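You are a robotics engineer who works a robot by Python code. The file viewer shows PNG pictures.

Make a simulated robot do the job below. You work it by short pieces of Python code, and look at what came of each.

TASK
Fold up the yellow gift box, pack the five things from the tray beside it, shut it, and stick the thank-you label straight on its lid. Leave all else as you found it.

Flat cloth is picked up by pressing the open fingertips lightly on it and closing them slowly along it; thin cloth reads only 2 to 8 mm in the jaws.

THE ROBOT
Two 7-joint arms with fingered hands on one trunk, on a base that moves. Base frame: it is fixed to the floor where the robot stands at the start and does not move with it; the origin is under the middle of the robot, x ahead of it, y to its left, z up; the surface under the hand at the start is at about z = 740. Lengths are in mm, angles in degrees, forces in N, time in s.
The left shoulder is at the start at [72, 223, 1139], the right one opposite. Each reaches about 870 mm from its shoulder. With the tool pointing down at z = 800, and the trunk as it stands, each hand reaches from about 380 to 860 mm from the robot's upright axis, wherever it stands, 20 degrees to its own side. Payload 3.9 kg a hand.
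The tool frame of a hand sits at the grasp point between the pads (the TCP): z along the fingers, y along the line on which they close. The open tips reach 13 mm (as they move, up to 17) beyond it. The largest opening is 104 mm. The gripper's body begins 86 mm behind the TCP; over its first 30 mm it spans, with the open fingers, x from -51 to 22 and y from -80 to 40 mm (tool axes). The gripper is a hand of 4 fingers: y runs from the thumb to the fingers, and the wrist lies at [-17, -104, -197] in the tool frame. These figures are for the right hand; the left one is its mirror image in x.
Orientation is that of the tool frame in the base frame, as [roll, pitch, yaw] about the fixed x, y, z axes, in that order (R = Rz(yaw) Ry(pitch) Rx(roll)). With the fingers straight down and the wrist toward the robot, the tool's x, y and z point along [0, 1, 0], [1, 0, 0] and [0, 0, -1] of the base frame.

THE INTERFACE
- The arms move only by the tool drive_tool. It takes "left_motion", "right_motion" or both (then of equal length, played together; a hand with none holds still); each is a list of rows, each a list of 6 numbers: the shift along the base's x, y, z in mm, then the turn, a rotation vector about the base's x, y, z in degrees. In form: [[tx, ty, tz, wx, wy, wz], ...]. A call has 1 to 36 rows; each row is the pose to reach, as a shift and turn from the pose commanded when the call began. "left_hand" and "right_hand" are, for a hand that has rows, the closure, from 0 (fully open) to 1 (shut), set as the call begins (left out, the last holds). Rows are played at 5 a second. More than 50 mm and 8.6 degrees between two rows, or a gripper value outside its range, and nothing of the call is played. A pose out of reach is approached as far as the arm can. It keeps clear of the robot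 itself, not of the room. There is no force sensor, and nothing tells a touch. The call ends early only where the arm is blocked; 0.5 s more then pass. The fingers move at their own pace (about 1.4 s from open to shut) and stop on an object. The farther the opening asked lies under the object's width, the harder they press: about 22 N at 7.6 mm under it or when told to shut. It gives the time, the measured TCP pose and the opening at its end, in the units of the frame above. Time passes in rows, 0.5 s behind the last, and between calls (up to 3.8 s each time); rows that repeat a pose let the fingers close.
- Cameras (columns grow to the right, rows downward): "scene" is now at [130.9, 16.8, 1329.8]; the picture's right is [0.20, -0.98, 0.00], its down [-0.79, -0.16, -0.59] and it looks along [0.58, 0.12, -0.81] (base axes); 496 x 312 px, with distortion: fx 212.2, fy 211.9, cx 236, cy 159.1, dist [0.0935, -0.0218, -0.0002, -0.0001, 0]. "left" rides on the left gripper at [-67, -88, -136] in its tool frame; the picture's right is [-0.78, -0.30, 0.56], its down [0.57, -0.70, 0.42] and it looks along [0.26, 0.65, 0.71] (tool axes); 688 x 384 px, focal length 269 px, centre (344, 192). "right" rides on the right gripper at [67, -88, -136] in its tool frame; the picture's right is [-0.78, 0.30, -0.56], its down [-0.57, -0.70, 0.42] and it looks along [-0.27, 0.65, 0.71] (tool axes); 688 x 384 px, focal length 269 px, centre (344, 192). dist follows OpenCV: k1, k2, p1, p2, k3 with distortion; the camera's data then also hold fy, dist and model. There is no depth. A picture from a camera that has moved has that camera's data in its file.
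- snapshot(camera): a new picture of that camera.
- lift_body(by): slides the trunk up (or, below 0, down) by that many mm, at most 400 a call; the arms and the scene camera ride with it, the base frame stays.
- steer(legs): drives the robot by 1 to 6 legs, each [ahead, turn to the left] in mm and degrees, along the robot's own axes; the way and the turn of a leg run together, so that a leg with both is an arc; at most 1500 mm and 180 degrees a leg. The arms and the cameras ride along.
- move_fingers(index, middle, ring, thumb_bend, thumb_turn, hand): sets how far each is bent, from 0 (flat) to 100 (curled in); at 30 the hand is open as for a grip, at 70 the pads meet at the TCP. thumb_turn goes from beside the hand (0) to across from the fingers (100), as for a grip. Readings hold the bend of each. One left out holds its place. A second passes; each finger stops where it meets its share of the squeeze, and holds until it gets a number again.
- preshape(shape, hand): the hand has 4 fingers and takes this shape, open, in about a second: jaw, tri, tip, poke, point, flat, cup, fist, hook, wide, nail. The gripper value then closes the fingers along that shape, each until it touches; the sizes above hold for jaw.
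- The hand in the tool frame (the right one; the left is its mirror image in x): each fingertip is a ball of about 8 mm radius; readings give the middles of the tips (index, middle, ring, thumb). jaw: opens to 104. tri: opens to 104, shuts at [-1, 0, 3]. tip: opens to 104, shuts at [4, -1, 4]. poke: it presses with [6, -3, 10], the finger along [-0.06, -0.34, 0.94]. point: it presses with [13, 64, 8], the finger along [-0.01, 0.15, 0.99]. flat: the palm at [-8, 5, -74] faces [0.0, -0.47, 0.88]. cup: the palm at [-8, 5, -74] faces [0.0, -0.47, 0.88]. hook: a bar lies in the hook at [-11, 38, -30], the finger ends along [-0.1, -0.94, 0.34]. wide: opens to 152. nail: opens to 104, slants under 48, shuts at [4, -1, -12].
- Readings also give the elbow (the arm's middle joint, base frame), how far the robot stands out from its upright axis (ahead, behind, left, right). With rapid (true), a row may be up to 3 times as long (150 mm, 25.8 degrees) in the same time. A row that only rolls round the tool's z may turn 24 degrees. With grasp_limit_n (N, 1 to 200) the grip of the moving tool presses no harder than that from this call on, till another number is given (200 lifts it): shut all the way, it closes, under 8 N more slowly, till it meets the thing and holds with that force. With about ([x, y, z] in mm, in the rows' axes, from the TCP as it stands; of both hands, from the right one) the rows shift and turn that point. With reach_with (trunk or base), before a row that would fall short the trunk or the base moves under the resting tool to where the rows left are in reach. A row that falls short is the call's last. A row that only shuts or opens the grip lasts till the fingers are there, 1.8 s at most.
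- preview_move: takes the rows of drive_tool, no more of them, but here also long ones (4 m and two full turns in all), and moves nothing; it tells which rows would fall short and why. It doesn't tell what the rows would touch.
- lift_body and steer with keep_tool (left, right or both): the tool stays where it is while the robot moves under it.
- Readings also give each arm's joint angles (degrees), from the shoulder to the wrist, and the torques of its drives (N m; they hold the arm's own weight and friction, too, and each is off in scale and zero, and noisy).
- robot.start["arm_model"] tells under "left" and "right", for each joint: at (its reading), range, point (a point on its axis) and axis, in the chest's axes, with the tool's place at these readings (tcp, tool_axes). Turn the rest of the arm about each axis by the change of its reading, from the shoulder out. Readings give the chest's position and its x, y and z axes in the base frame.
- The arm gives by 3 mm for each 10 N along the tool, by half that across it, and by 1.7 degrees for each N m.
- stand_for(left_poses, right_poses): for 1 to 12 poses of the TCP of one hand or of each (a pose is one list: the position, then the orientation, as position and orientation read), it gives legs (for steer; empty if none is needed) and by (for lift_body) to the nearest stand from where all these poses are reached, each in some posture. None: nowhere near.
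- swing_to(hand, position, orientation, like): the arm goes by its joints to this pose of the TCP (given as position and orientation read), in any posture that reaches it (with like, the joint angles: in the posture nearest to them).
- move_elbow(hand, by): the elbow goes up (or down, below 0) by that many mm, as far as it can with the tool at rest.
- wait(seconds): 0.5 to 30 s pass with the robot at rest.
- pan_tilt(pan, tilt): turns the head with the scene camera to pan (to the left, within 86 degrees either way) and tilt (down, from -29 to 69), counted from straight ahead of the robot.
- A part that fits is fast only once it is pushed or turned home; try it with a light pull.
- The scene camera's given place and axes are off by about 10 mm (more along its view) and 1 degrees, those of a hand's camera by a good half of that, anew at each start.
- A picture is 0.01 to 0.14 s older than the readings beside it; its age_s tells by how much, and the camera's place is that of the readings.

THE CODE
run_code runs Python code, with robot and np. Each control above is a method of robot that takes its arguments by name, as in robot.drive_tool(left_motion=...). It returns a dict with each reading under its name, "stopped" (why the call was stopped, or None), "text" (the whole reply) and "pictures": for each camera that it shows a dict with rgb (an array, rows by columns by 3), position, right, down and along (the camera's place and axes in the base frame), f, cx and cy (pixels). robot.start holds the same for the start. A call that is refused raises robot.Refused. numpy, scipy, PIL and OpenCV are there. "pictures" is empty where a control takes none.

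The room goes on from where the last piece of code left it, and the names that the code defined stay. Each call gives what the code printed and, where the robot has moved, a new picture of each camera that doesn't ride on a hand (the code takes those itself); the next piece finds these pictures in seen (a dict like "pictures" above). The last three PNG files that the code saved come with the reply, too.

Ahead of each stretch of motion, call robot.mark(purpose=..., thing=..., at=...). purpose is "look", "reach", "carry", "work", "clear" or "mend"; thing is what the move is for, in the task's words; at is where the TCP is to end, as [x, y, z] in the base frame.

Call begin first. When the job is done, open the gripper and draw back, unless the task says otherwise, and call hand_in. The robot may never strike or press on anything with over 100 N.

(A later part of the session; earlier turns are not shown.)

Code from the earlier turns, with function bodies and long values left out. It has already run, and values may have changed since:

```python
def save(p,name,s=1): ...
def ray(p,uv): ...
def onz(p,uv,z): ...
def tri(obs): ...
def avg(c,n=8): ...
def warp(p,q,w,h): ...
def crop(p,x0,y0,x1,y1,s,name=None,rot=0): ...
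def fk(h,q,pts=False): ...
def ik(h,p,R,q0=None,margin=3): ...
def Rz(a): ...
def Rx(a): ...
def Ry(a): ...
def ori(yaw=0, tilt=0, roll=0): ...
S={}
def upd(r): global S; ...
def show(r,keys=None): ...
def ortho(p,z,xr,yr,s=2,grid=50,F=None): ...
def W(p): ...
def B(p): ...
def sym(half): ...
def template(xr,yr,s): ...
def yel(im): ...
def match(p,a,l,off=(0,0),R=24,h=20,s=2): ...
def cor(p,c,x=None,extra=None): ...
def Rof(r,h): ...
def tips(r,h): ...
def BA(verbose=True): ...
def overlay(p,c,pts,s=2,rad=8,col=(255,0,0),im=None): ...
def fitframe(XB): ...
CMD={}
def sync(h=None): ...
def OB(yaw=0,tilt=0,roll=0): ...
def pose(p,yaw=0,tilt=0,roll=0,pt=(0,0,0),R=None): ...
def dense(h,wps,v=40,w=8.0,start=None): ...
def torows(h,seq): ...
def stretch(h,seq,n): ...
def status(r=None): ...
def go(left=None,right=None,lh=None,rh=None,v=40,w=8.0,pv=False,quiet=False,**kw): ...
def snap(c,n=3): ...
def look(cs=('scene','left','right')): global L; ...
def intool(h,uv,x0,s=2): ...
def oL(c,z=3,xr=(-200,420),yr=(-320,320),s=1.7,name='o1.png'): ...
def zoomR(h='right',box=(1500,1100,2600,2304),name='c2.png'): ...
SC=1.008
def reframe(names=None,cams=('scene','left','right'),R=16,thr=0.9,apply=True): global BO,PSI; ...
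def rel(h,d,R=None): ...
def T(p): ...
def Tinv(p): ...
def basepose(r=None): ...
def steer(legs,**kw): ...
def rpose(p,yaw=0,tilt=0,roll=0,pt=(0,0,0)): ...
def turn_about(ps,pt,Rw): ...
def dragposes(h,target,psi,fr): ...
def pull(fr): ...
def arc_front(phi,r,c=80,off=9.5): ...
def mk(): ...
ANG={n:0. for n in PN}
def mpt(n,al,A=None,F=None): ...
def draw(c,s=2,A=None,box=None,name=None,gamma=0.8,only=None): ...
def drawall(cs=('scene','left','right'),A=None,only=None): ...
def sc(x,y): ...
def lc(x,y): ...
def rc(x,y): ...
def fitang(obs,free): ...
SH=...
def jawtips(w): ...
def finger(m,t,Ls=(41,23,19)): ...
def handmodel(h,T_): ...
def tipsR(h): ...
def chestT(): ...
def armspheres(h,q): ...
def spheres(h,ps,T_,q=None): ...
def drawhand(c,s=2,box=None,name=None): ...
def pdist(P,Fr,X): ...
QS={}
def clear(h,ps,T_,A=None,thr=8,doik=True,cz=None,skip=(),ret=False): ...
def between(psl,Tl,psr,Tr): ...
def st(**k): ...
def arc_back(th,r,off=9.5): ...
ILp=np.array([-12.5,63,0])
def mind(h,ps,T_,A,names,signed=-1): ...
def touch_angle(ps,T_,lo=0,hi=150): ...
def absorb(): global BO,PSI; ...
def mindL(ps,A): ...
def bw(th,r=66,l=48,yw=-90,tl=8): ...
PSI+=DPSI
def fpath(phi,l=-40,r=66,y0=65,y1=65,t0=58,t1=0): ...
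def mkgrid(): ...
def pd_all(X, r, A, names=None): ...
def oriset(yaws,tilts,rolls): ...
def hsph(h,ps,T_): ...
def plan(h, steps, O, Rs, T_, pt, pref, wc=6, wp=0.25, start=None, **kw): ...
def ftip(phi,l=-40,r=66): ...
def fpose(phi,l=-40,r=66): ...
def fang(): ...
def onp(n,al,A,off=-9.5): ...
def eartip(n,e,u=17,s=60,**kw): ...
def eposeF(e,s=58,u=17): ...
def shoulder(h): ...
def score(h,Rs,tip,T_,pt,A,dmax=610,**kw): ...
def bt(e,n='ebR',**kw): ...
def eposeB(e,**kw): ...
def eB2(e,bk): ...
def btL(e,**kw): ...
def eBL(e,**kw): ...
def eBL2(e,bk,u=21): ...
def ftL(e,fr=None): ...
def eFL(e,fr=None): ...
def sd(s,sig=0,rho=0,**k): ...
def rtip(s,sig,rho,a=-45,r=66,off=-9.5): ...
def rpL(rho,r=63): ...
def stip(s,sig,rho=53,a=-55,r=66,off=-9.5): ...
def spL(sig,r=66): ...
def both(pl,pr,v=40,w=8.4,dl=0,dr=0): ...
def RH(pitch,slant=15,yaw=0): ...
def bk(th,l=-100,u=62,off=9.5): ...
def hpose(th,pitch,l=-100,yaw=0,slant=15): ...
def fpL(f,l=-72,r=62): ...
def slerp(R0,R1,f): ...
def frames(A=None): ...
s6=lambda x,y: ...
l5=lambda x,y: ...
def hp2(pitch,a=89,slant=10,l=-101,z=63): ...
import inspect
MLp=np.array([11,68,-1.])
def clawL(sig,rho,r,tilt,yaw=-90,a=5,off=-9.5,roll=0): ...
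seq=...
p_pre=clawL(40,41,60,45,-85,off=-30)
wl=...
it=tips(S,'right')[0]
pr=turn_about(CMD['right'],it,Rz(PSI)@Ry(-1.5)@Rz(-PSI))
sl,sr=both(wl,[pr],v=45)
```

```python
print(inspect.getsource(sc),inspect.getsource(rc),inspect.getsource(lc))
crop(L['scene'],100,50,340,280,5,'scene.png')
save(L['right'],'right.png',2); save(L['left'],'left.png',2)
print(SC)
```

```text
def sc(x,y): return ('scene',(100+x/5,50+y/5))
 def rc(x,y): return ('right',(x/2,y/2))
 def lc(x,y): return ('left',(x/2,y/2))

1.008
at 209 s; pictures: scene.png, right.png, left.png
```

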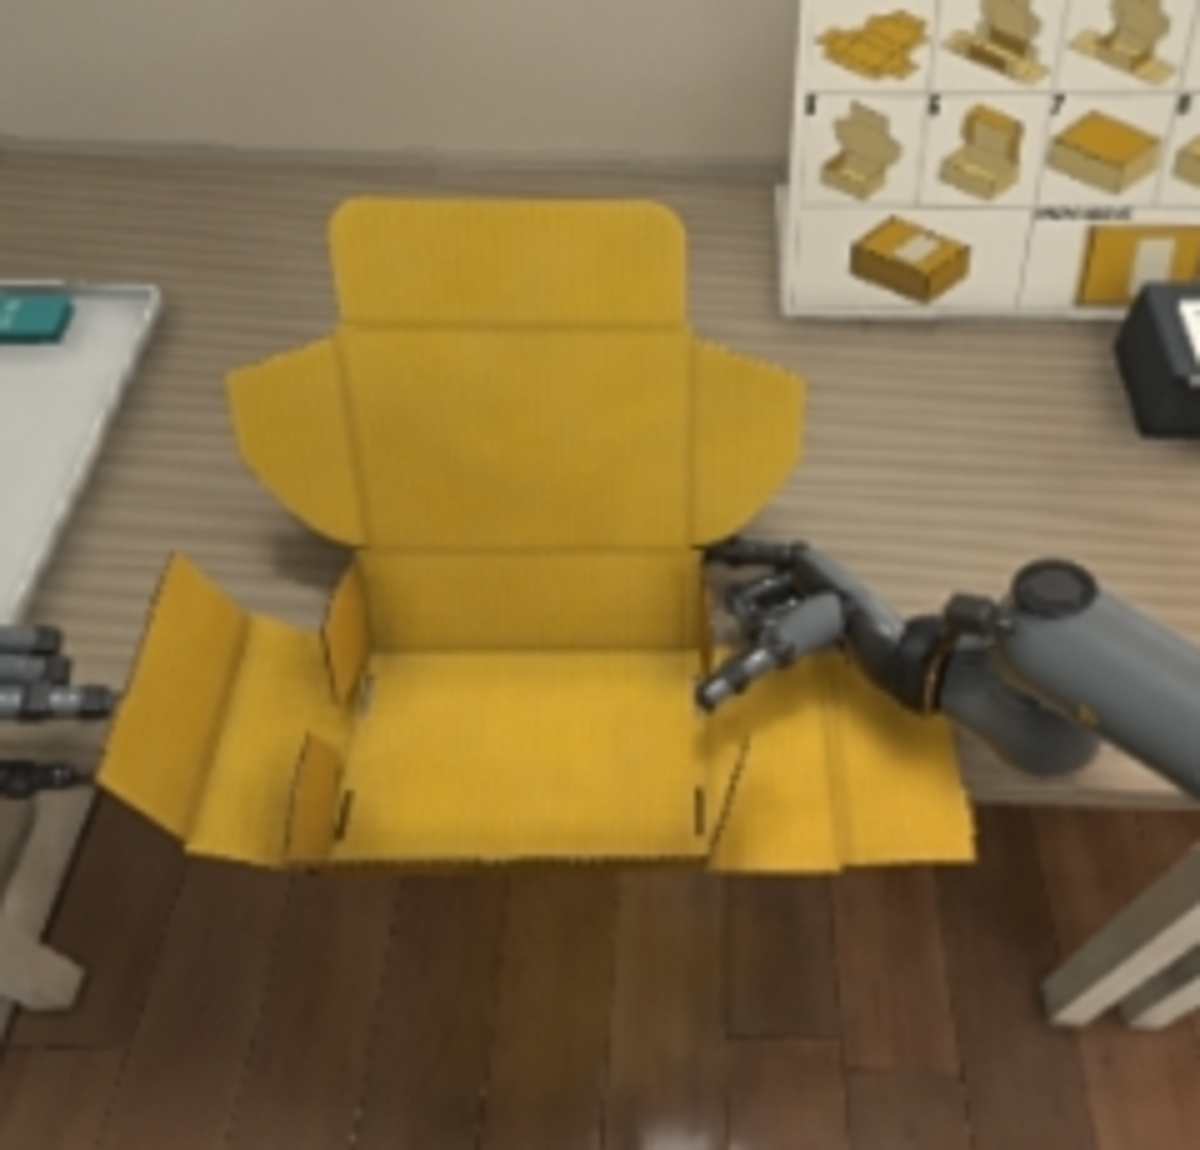

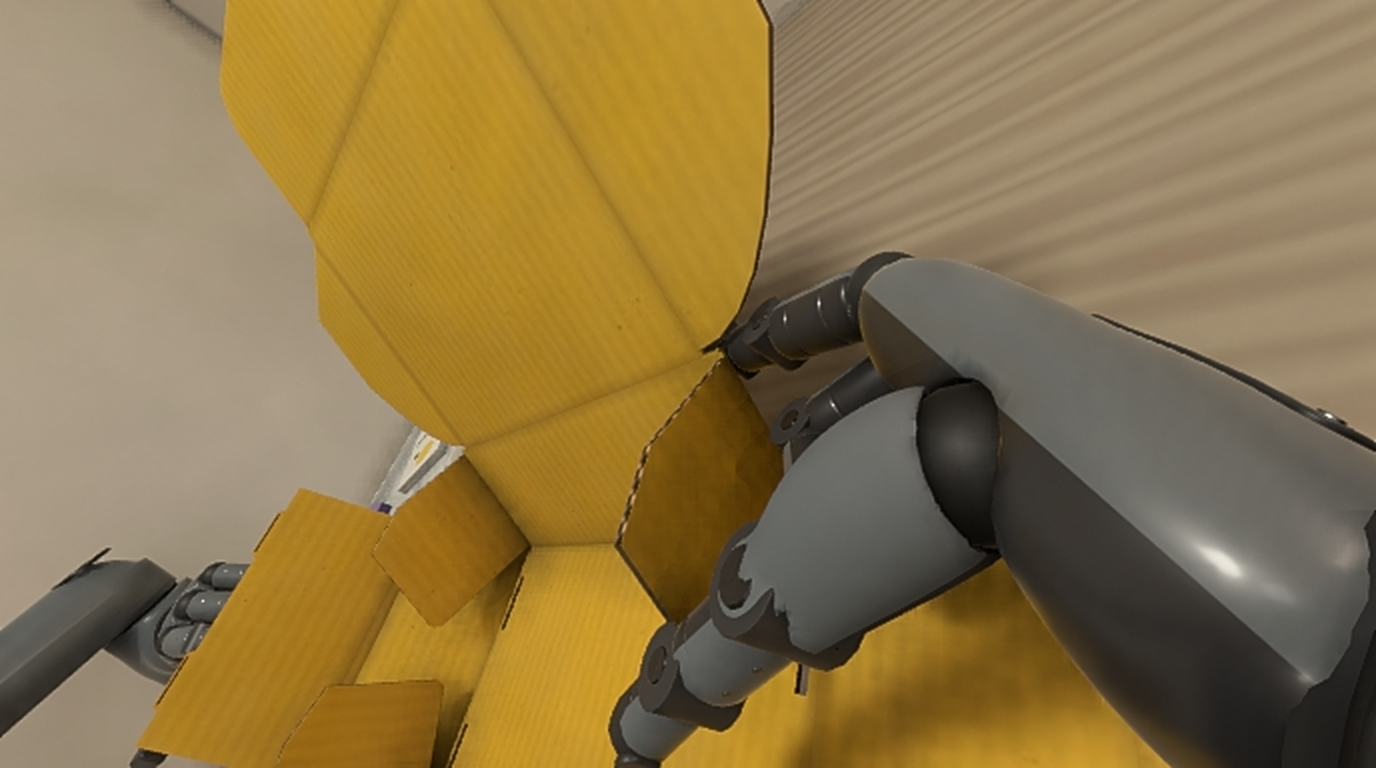

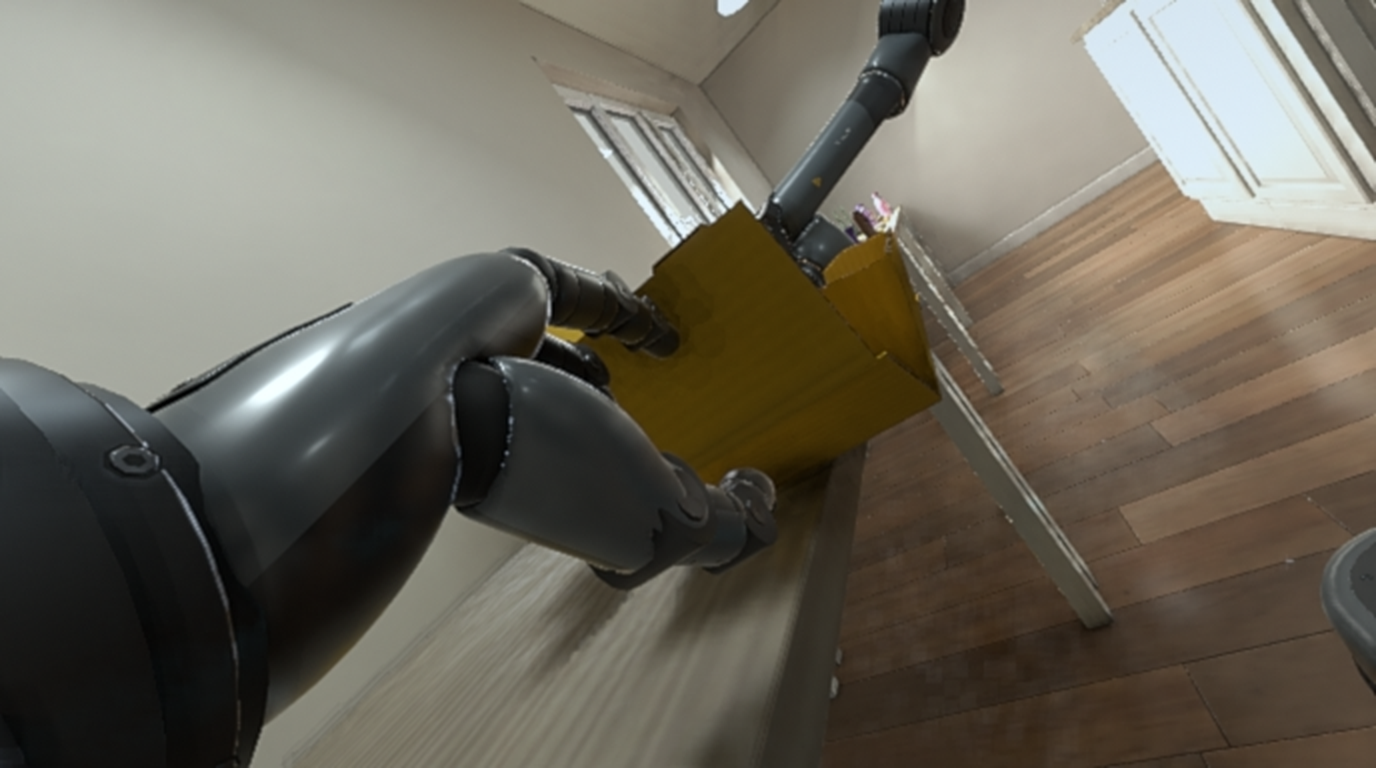

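```python
obs=[(sc(976,861),'roR',(-73,-286)),(sc(842,873),'sideR',(-79,-201)),(sc(187,853),'sideL',(-79,201)),(sc(96,777),'roL',(-73,286)),(sc(174,550),'roL',(73,286)),
(sc(226,380),'dustL',(281,179)),(sc(806,380),'dustR',(281,-179)),(sc(708,858),'front',(-158,-118)),(sc(289,866),'front',(-158,118)),(sc(748,738),'efR',(-141,-191)),(sc(307,732),'efL',(-141,191)),
(rc(530,546),'floor',(79,118)),(rc(300,489),'roL',(73,286)),(rc(138,745),'roL',(-73,286)),(rc(618,545),'ebR',(141,-191)),(rc(373,553),'ebL',(141,191)),(rc(327,686),'efL',(-141,191)),(rc(466,447),'back',(158,108.5)),(rc(320,322),'dustL',(281,179)),
(lc(741,201),'roL',(-73,286)),(lc(886,352),'sideL',(-79,201)),(lc(940,399),'floor',(-79,120))]
fitang(obs,['da','dl','dpsi','front','back','lid','sideL','roL','efL','efR','ebL','ebR'])
absorb(); drawall(); status()
```

```text
{'da': -27.3, 'dl': 10.2, 'dpsi': -6.8, 'front': 75.4, 'back': 64.0, 'lid': -1.1, 'sideL': 37.9, 'roL': 17.8, 'efL': 87.6, 'efR': 71.8, 'ebL': 76.0, 'ebR': 93.4} res px [-0.1 -0.5 -0.2 -0.9 -0.3  0.1 -0.9  2.1 -0.9  0.9 -0.9 -0.1 -1.  -0.1
  1.2  0.2 -1.2  0.5 -0.1  0.2 -0.6  1.7  3.  -1.8  0.7 -2.  -0.5 -0.3
 -0.   0.1 -0.   0.   1.   0.4  1.   1.  -0.9 -2.2  0.5 -1.5  0.1  1.1
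  1.3 -0. ]
box T [301.5 432.9 739. ] 2.1
 left B=[-12.  261.9  67.1] err=[ 1.8 -0.3  0.7] rot=[ 0.1  0.2 -0.2] w=64.1 fingers bend=[29.0, 85.0, 86.0, 44.0, 87.0]
   q=[1.3, 51.6, -2.1, 64.5, 135.4, -93.0, -106.4] tq=[7.67, 13.92, 6.91, 4.48, 1.13, -0.47, -0.08]
   tipsB=[[-15.9, 216.0, 111.9], [-6.3, 286.5, 88.6], [11.3, 298.2, 90.5], [-32.8, 269.7, 56.2]]
 right B=[  67.8 -111.6   61.2] err=[ 1.9  0.8 -1.2] rot=[-0.3 -0.  -0.3] w=110.2 fingers bend=[27.0, 100.0, 100.0, 14.0, 99.0]
   q=[19.3, 40.3, -47.1, 88.1, 132.8, -21.9, -3.3] tq=[12.1, 2.66, 5.31, 5.27, 0.4, -0.06, -0.21]
   tipsB=[[131.4, -102.0, 61.9], [67.3, -169.0, 61.4], [61.2, -178.1, 44.5], [7.0, -117.7, 69.7]]
at 209 s; pictures: scene.png, left.png, right.png
```

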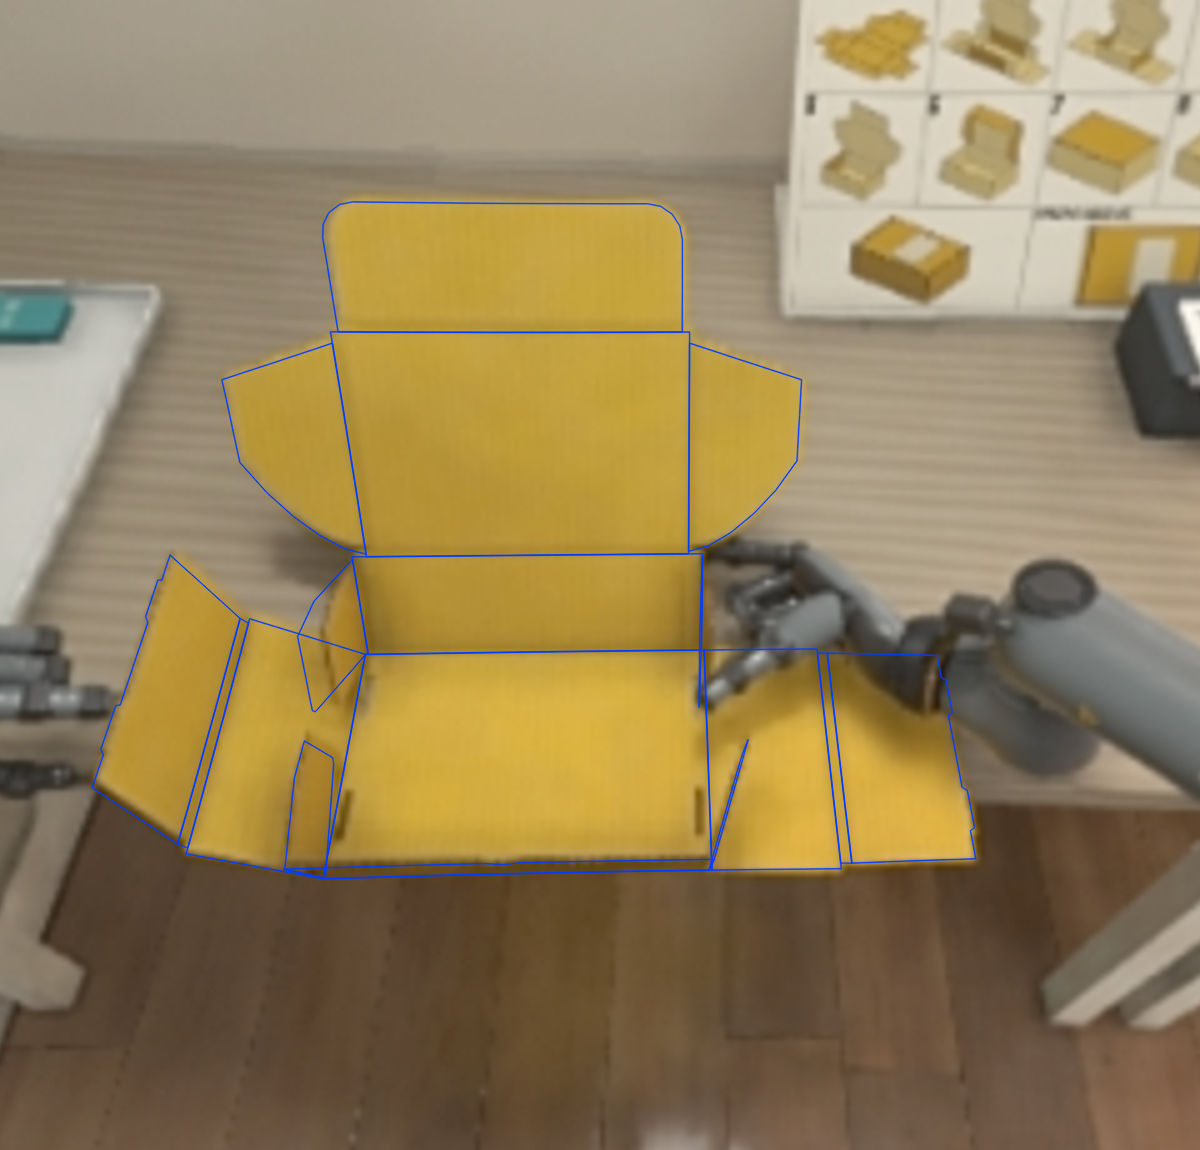

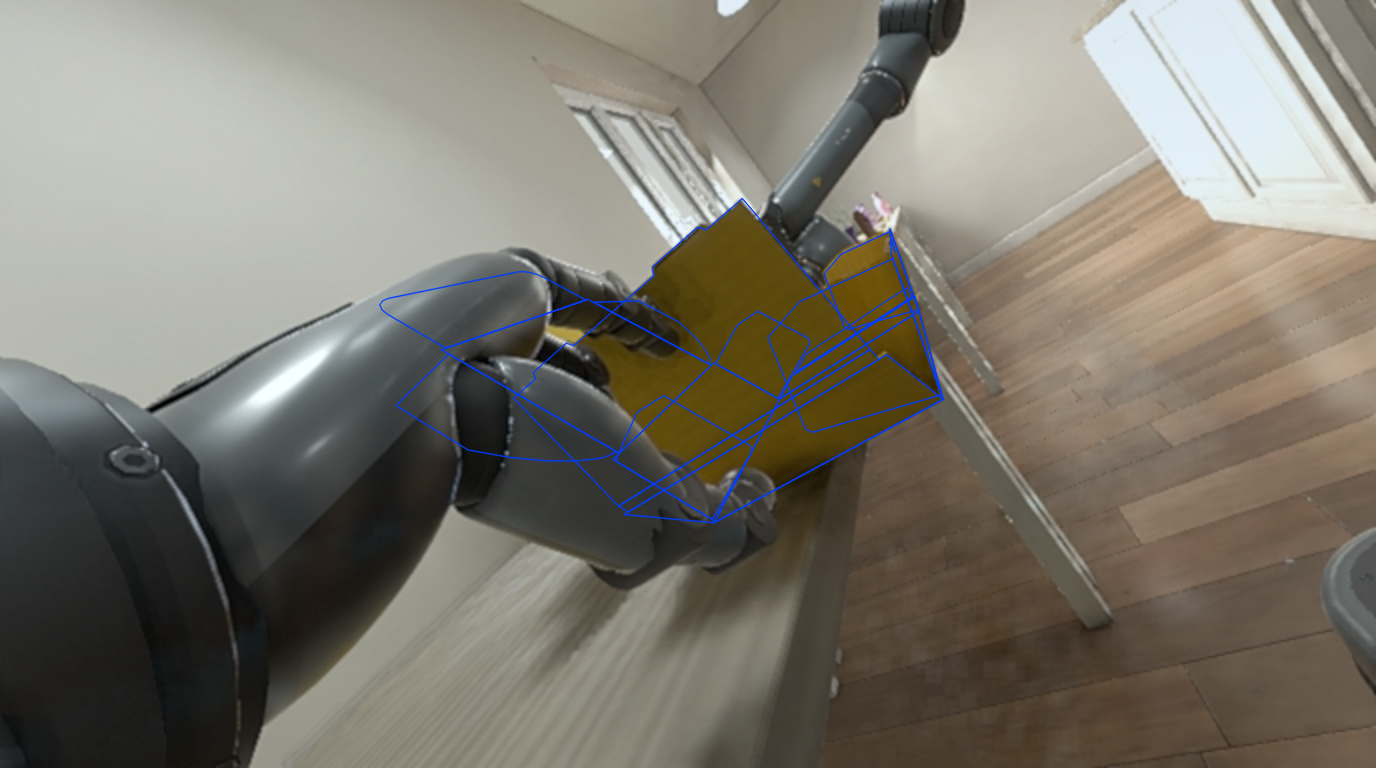

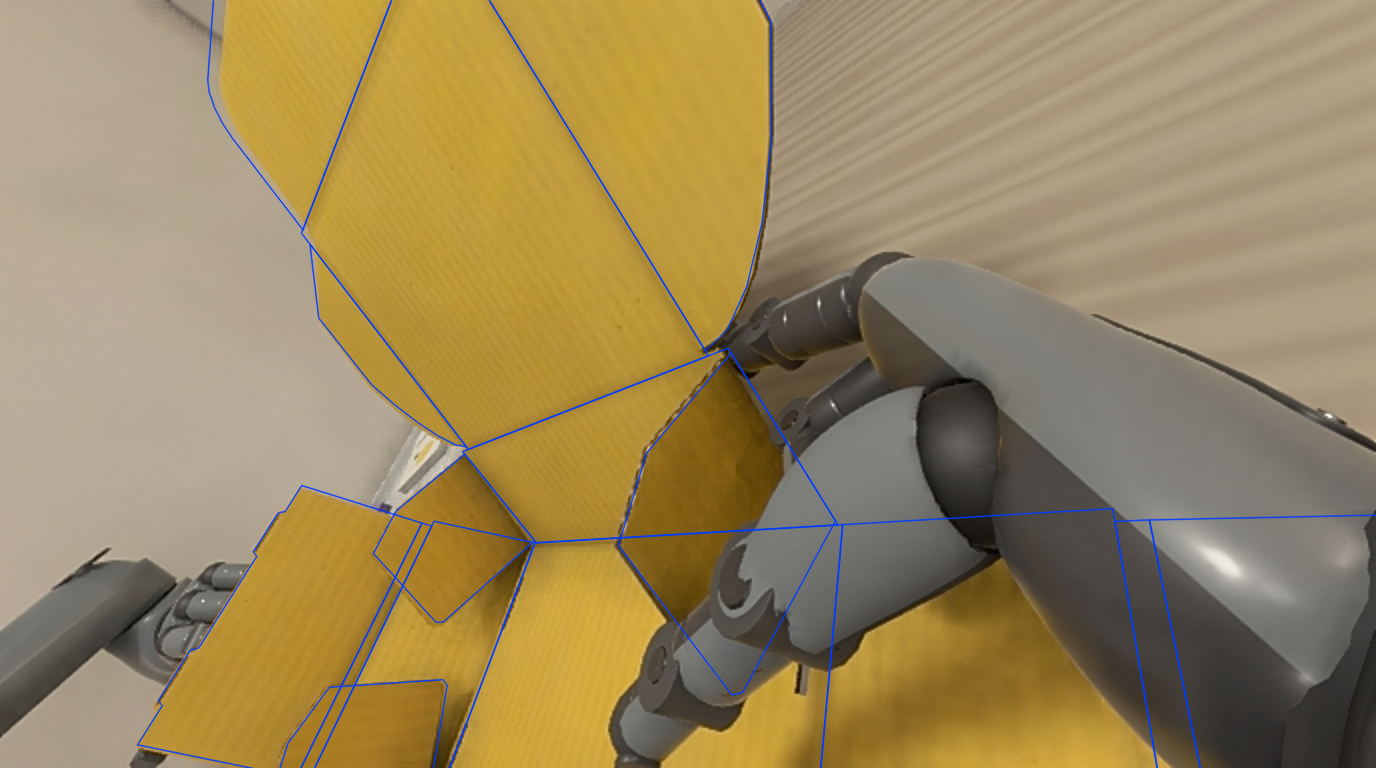

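```python
ANG['ebL']=80
def lidgrip(th,af=250,l=-120,slant=15,off=0,da=0):
    A=st(back=th,lid=0,dustR=0); p=onp('lid',(af,l),A,off)+[da,0,0]
    return pose(p,R=Rz(PSI)@RH(90-th,slant))
th0=63.3
p1=(CMD['right'][0]+Rz(PSI)@np.array([8,-45,6.]),CMD['right'][1])
cur=np.array(S['right_fingertips']); print(cur)
QS.clear()
for ps in dense('right',[p1],12,8): print(B(ps[0]).round(),clear('right',ps,cur,thr=14))
wr=[lidgrip(th0,205,-152,12,off=12),lidgrip(th0,250,-120,15)]
for ps in dense('right',wr,20,8,start=p1): print(B(ps[0]).round(),clear('right',ps,SH['jaw'],thr=16),QS['right'].round())
for th in (70,80,90): 
    ps=lidgrip(th,da=(th-63)/27*14); print(B(ps[0]).round(),clear('right',ps,SH['shut'],st(back=th,da=(th-63)/27*14),thr=14),QS['right'].round())
go(right=[p1]+wr+[lidgrip(90,da=14)],pv=True);
```

```text
[[ 12.8  63.    1. ]
 [-11.2  -6.1 -56. ]
 [-30.3  -9.9 -61.1]
 [ -2.8 -61.7   0.4]]
[  68. -124.   64.] ik0 el88 w-24 back-indexT:9 lid-indexT:10 ebR+indexT:10 dustR-indexT:10 dustR-indexM:12
[  70. -135.   65.] ik0 el88 w-25 back-indexT:12 ebR-indexT:12 dustR-indexT:11
[  72. -146.   67.] ik0 el88 w-27 dustR-indexT:13
[  74. -157.   68.] ik0 el87 w-28 
[  87. -156.   81.] ik0 el90 w-24  [ 22.  48. -48.  90. 135. -24.   4.]
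[ 100. -155.   94.] ik0 el92 w-19  [ 29.  51. -54.  92. 135. -19.  13.]
[ 113. -154.  107.] ik0 el93 w-16  [ 36.  54. -61.  93. 136. -16.  22.]
[ 126. -153.  120.] ik0 el94 w-13  [ 44.  56. -69.  94. 137. -13.  30.]
[ 136. -142.  132.] ik0 el94 w-11  [ 50.  56. -74.  94. 137. -11.  33.]
[ 147. -132.  144.] ik0 el94 w-10  [ 55.  56. -78.  94. 137. -10.  36.]
[ 157. -121.  155.] ik0 el93 w-9 dustR+thumbB:8 dustR-palm:13 [ 60.  55. -82.  93. 137.  -9.  39.]
[ 142. -121.  163.] ik0 el99 w-4 lid-indexT:-1 lid-middleT:3 dustR-indexT:-3 dustR-middleT:-3 [ 57.  57. -79.  99. 135.  -4.  35.]
[ 118. -121.  171.] ik0 el106 w2 lid-indexT:-1 lid-middleT:3 dustR-indexT:-3 dustR-middleT:-3 [ 48.  60. -73. 106. 128.   2.  28.]
[  94. -121.  174.] ik0 el112 w5 lid-indexT:-1 lid-middleT:3 dustR-indexT:-3 dustR-middleT:-3 [ 35.  59. -64. 112. 115.   5.  25.]
11 rows: every row is in reach
right fingertips at the last pose, as now bent (base frame): [[507.0, 248.0, 923.0], [432.0, 194.0, 915.0], [427.0, 185.0, 898.0], [384.0, 257.0, 908.0]]
at 209 s; pictures: scene
```

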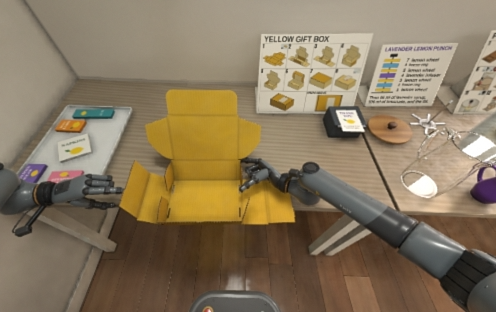

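```python
pg=lidgrip(th0,250,-124,15)
robot.mark(purpose='mend',thing='lid of the gift box, to hold the back wall upright',at=pg[0].tolist())
go(right=[p1],v=25,quiet=True)
upd(robot.preshape(shape='jaw',hand='right'))
go(right=[lidgrip(th0,205,-152,12,off=10),pg],v=30,rh=0.0)
look(); drawall()
```

```text
t 212.8 rows 5 chest z 1218.4
 left B=[-12.2 261.8  67.3] err=[ 1.6 -0.5  0.9] rot=[ 0.1  0.2 -0.3] w=69.5 fingers bend=[29.0, 27.0, 34.0, 52.0, 87.0]
   q=[1.0, 51.8, -1.9, 65.0, 135.6, -92.9, -106.1] tq=[7.77, 13.69, 6.75, 4.4, 1.18, -0.45, -0.08]
   tipsB=[[-16.1, 215.9, 112.1], [8.5, 217.5, 111.8], [29.1, 232.4, 106.9], [-33.5, 271.1, 50.1]]
 right B=[ 159.8 -125.4  154.6] err=[ 2.7 -0.4 -0.9] rot=[-0.2  0.2 -0.3] w=102.9 jaw bend=[31.0, 30.0, 30.0, 30.0, 98.0]
   q=[59.5, 54.7, -80.9, 93.1, 133.4, -9.5, 43.1] tq=[16.84, 4.7, 7.82, 1.13, -0.3, 0.75, -0.29]
   tipsB=[[215.6, -120.0, 138.4], [208.2, -124.6, 116.8], [196.9, -134.0, 97.9], [105.9, -124.5, 181.4]]
at 213 s; pictures: scene, scene.png, left.png, right.png
```

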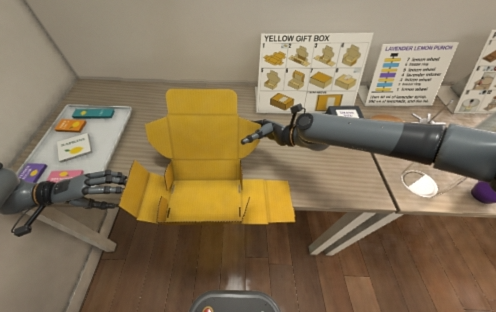

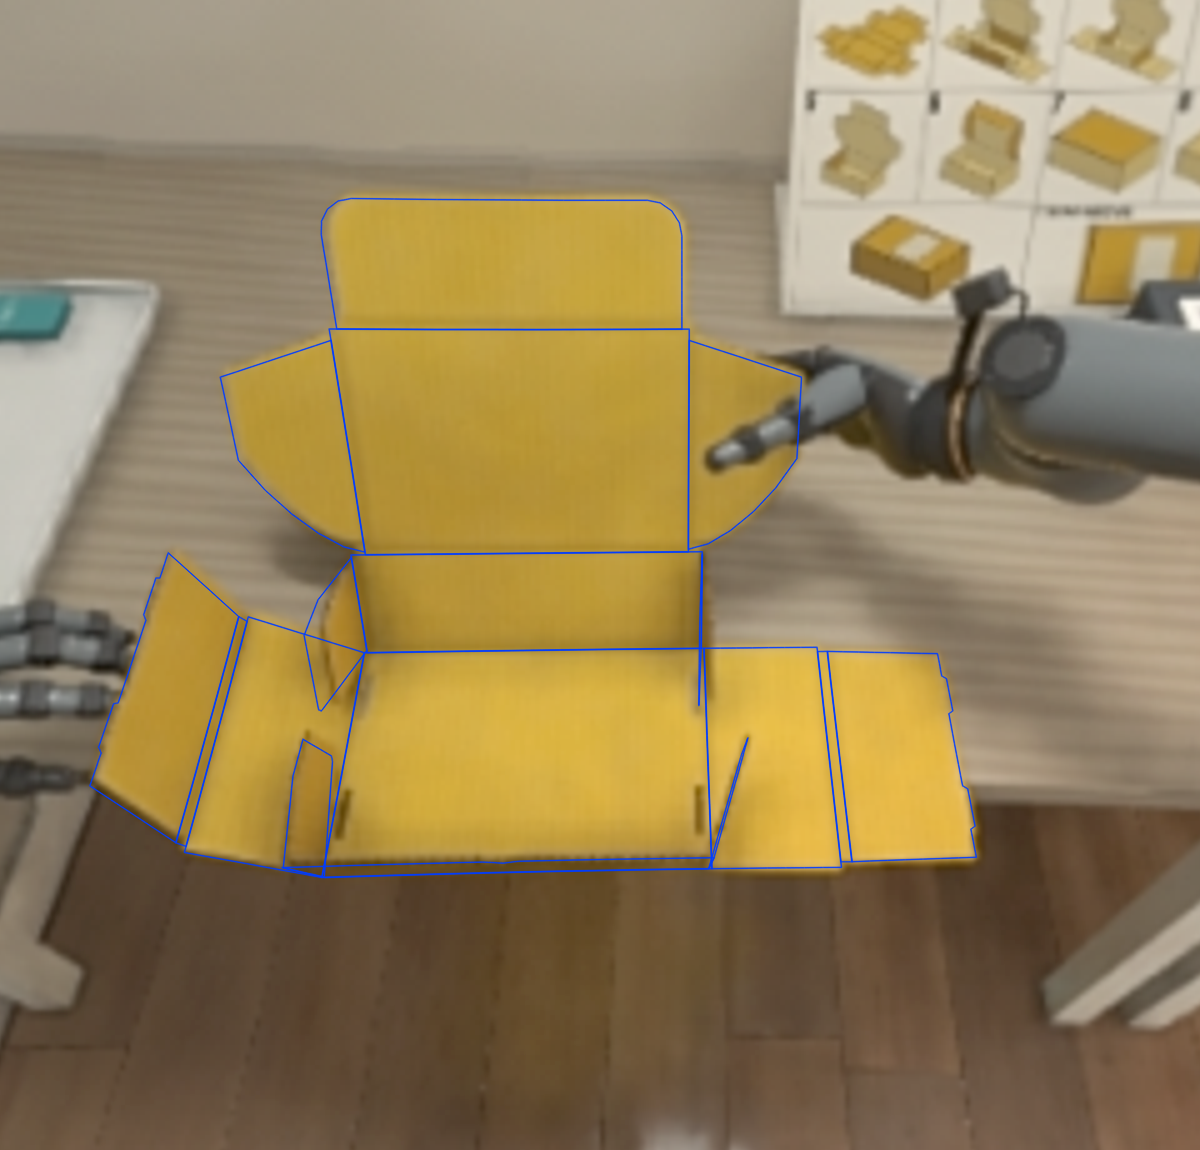

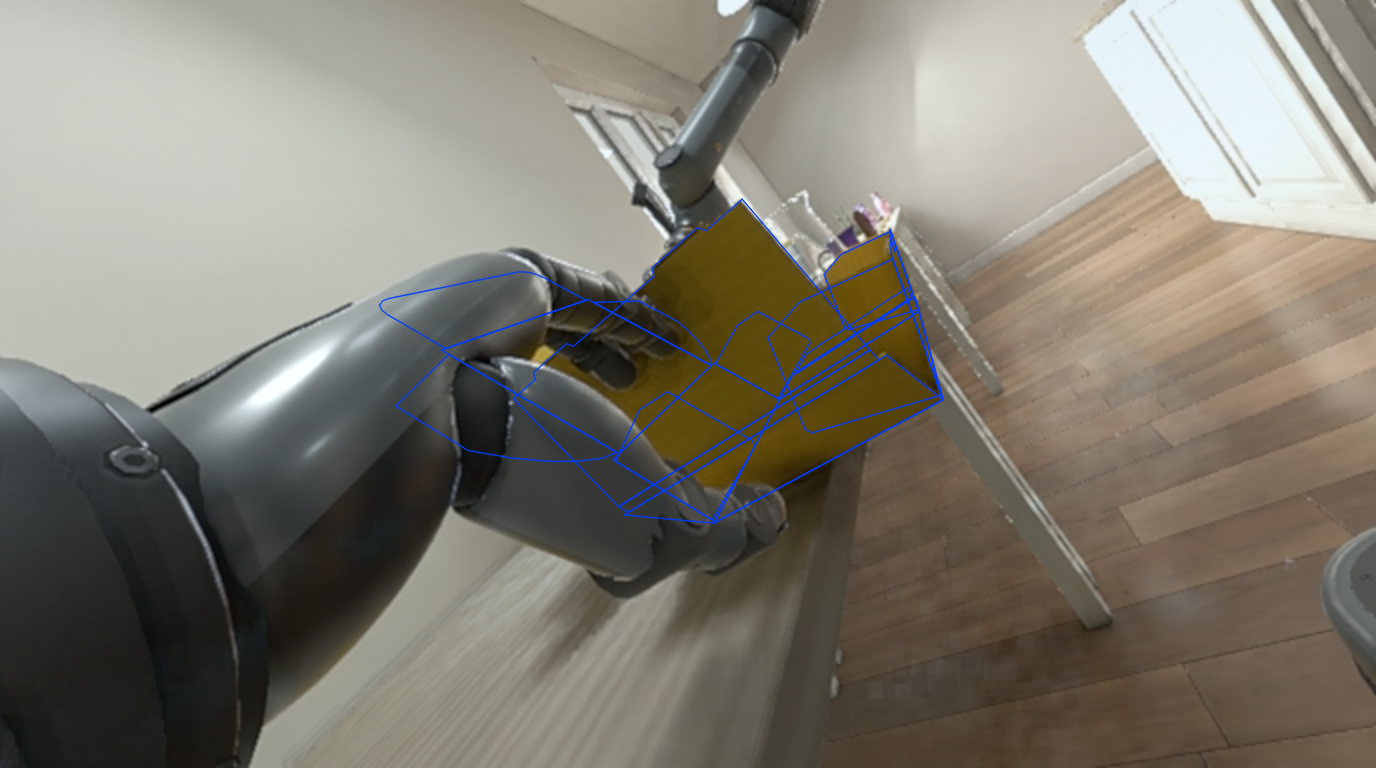

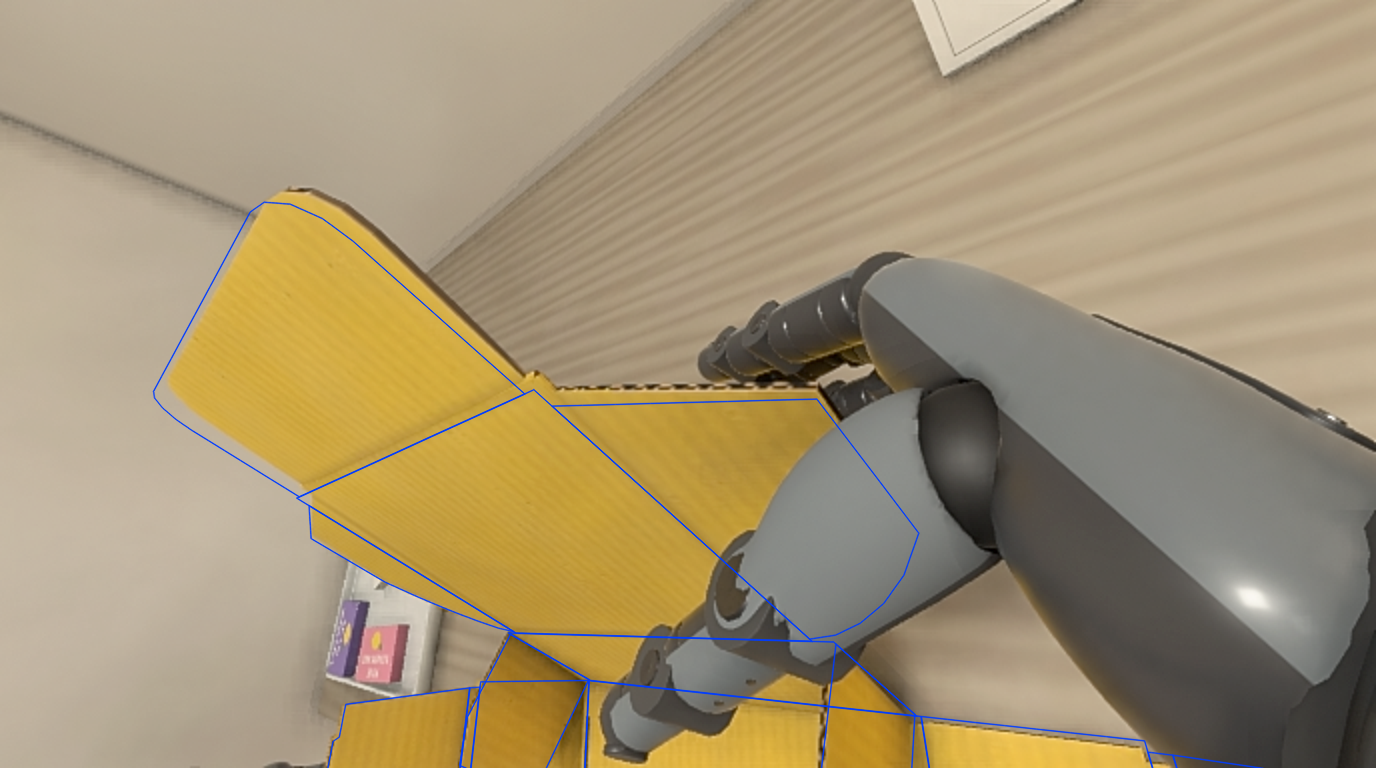

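```python
fitang([(rc(538,375),'lid',(312,-108.5)),(rc(820,388),'dustR',(281,-179)),(rc(305,488),'lid',(312,108.5)),(sc(226,377),'dustL',(281,179)),(sc(806,377),'dustR',(281,-179)),(sc(976,859),'roR',(-73,-286)),(sc(842,872),'sideR',(-79,-201)),(sc(187,851),'sideL',(-79,201))],['back','lid','dl','da'])
F=frames(); X=B(np.array(S['right_position'])); print('TCP in lid frame',((X-F['lid'][1])@F['lid'][0]).round(1))
```

```text
{'back': 66.1, 'lid': -5.7, 'dl': -0.3, 'da': 0.9} res px [ 1.9  0.8 -0.4 -0.6 -0.9  0.9 -0.7 -0.4 -1.  -0.5  0.  -0.7 -0.1 -1.3
 -0.4 -0.1]
TCP in lid frame [ 252.3 -125.1   -1.1]
at 213 s; pictures: none, as the robot has not moved
```

```python
ANG.update(back=64.,lid=-1.,da=0.,dl=0.)
robot.mark(purpose='work',thing='back wall of the gift box',at=lidgrip(90,250,-124,da=14)[0].tolist())
go(right=[CMD['right']],rh=1.0,grasp_limit_n=200)
go(right=[lidgrip(th,250,-124,da=(th-63.3)/26.7*14) for th in (68,73,78,83,87,90)],v=25)
ANG.update(back=90.,lid=0.,da=14.); absorb()
upd(robot.move_fingers(hand='left',index=23,middle=23,ring=23,thumb_bend=70,thumb_turn=100)); status()
look(); drawall()
```

```text
t 217.6 rows 1 chest z 1218.4
 left B=[-12.  261.9  67.1] err=[ 1.8 -0.3  0.7] rot=[-0.1  0.2 -0.4] w=69.6 fingers bend=[29.0, 23.0, 23.0, 61.0, 87.0]
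   q=[1.0, 51.8, -1.9, 65.0, 135.6, -92.9, -106.1] tq=[7.5, 14.14, 7.0, 4.19, 1.15, -0.46, -0.07]
   tipsB=[[-16.1, 216.2, 112.1], [9.8, 213.0, 116.9], [32.7, 222.9, 118.4], [-33.3, 271.2, 49.8]]
 right B=[ 159.9 -125.3  154.2] err=[ 2.9 -0.3 -1.3] rot=[-0.1  0.1 -0.4] w=0.2 jaw bend=[70.0, 71.0, 71.0, 67.0, 100.0]
   q=[59.4, 54.8, -80.8, 93.1, 133.4, -9.4, 42.9] tq=[16.78, 4.39, 8.05, 1.19, -0.23, 0.58, -0.2]
   tipsB=[[165.5, -119.9, 157.8], [157.6, -124.7, 144.1], [148.6, -131.7, 126.9], [150.2, -122.9, 158.8]]
t 219.2 rows 6 chest z 1219.9
 left B=[-12.3 261.9  67. ] err=[ 1.5 -0.4  0.6] rot=[-0.1  0.1 -0.3] w=69.5 fingers bend=[29.0, 23.0, 23.0, 52.0, 87.0]
   q=[1.2, 51.6, -2.1, 64.6, 135.4, -93.0, -106.3] tq=[7.16, 13.97, 7.03, 4.64, 1.21, -0.39, -0.05]
   tipsB=[[-16.4, 216.1, 111.9], [9.5, 213.0, 116.8], [32.4, 222.9, 118.4], [-33.5, 271.9, 49.1]]
 right B=[  95.9 -123.8  172.4] err=[ 2.3  1.2 -1.5] rot=[-0.2  0.1 -0.1] w=0.2 jaw bend=[70.0, 71.0, 72.0, 68.0, 100.0]
   q=[34.5, 59.5, -63.0, 111.1, 115.6, 4.8, 24.3] tq=[11.87, 3.85, 6.25, 2.81, -0.63, 0.3, -0.28]
   tipsB=[[99.2, -118.3, 178.1], [97.5, -123.9, 160.7], [96.8, -131.2, 143.9], [85.1, -121.5, 172.1]]
box T [315.5 433.4 739. ] 2.1
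 left B=[-26.3 262.   67.2] err=[ 1.5 -0.3  0.8] rot=[-0.1  0.1 -0.3] w=57.5 fingers bend=[29.0, 23.0, 23.0, 71.0, 100.0]
   q=[1.2, 51.7, -2.1, 64.6, 135.4, -93.0, -106.3] tq=[7.6, 14.17, 6.92, 4.58, 1.2, -0.46, -0.09]
   tipsB=[[-30.4, 216.2, 112.1], [-4.5, 213.1, 117.0], [18.4, 223.0, 118.6], [-26.7, 264.9, 59.4]]
 right B=[  82.1 -123.8  172.4] err=[ 2.5  1.2 -1.5] rot=[-0.1 -0.2 -0.4] w=0.2 jaw bend=[70.0, 71.0, 72.0, 68.0, 100.0]
   q=[34.1, 59.3, -62.6, 111.1, 115.3, 4.7, 24.4] tq=[11.53, 4.37, 5.8, 2.8, -0.55, 0.27, -0.36]
   tipsB=[[85.4, -118.3, 178.1], [83.7, -123.8, 160.7], [83.1, -131.2, 143.8], [71.3, -121.4, 172.1]]
at 220 s; pictures: scene, scene.png, left.png, right.png
```

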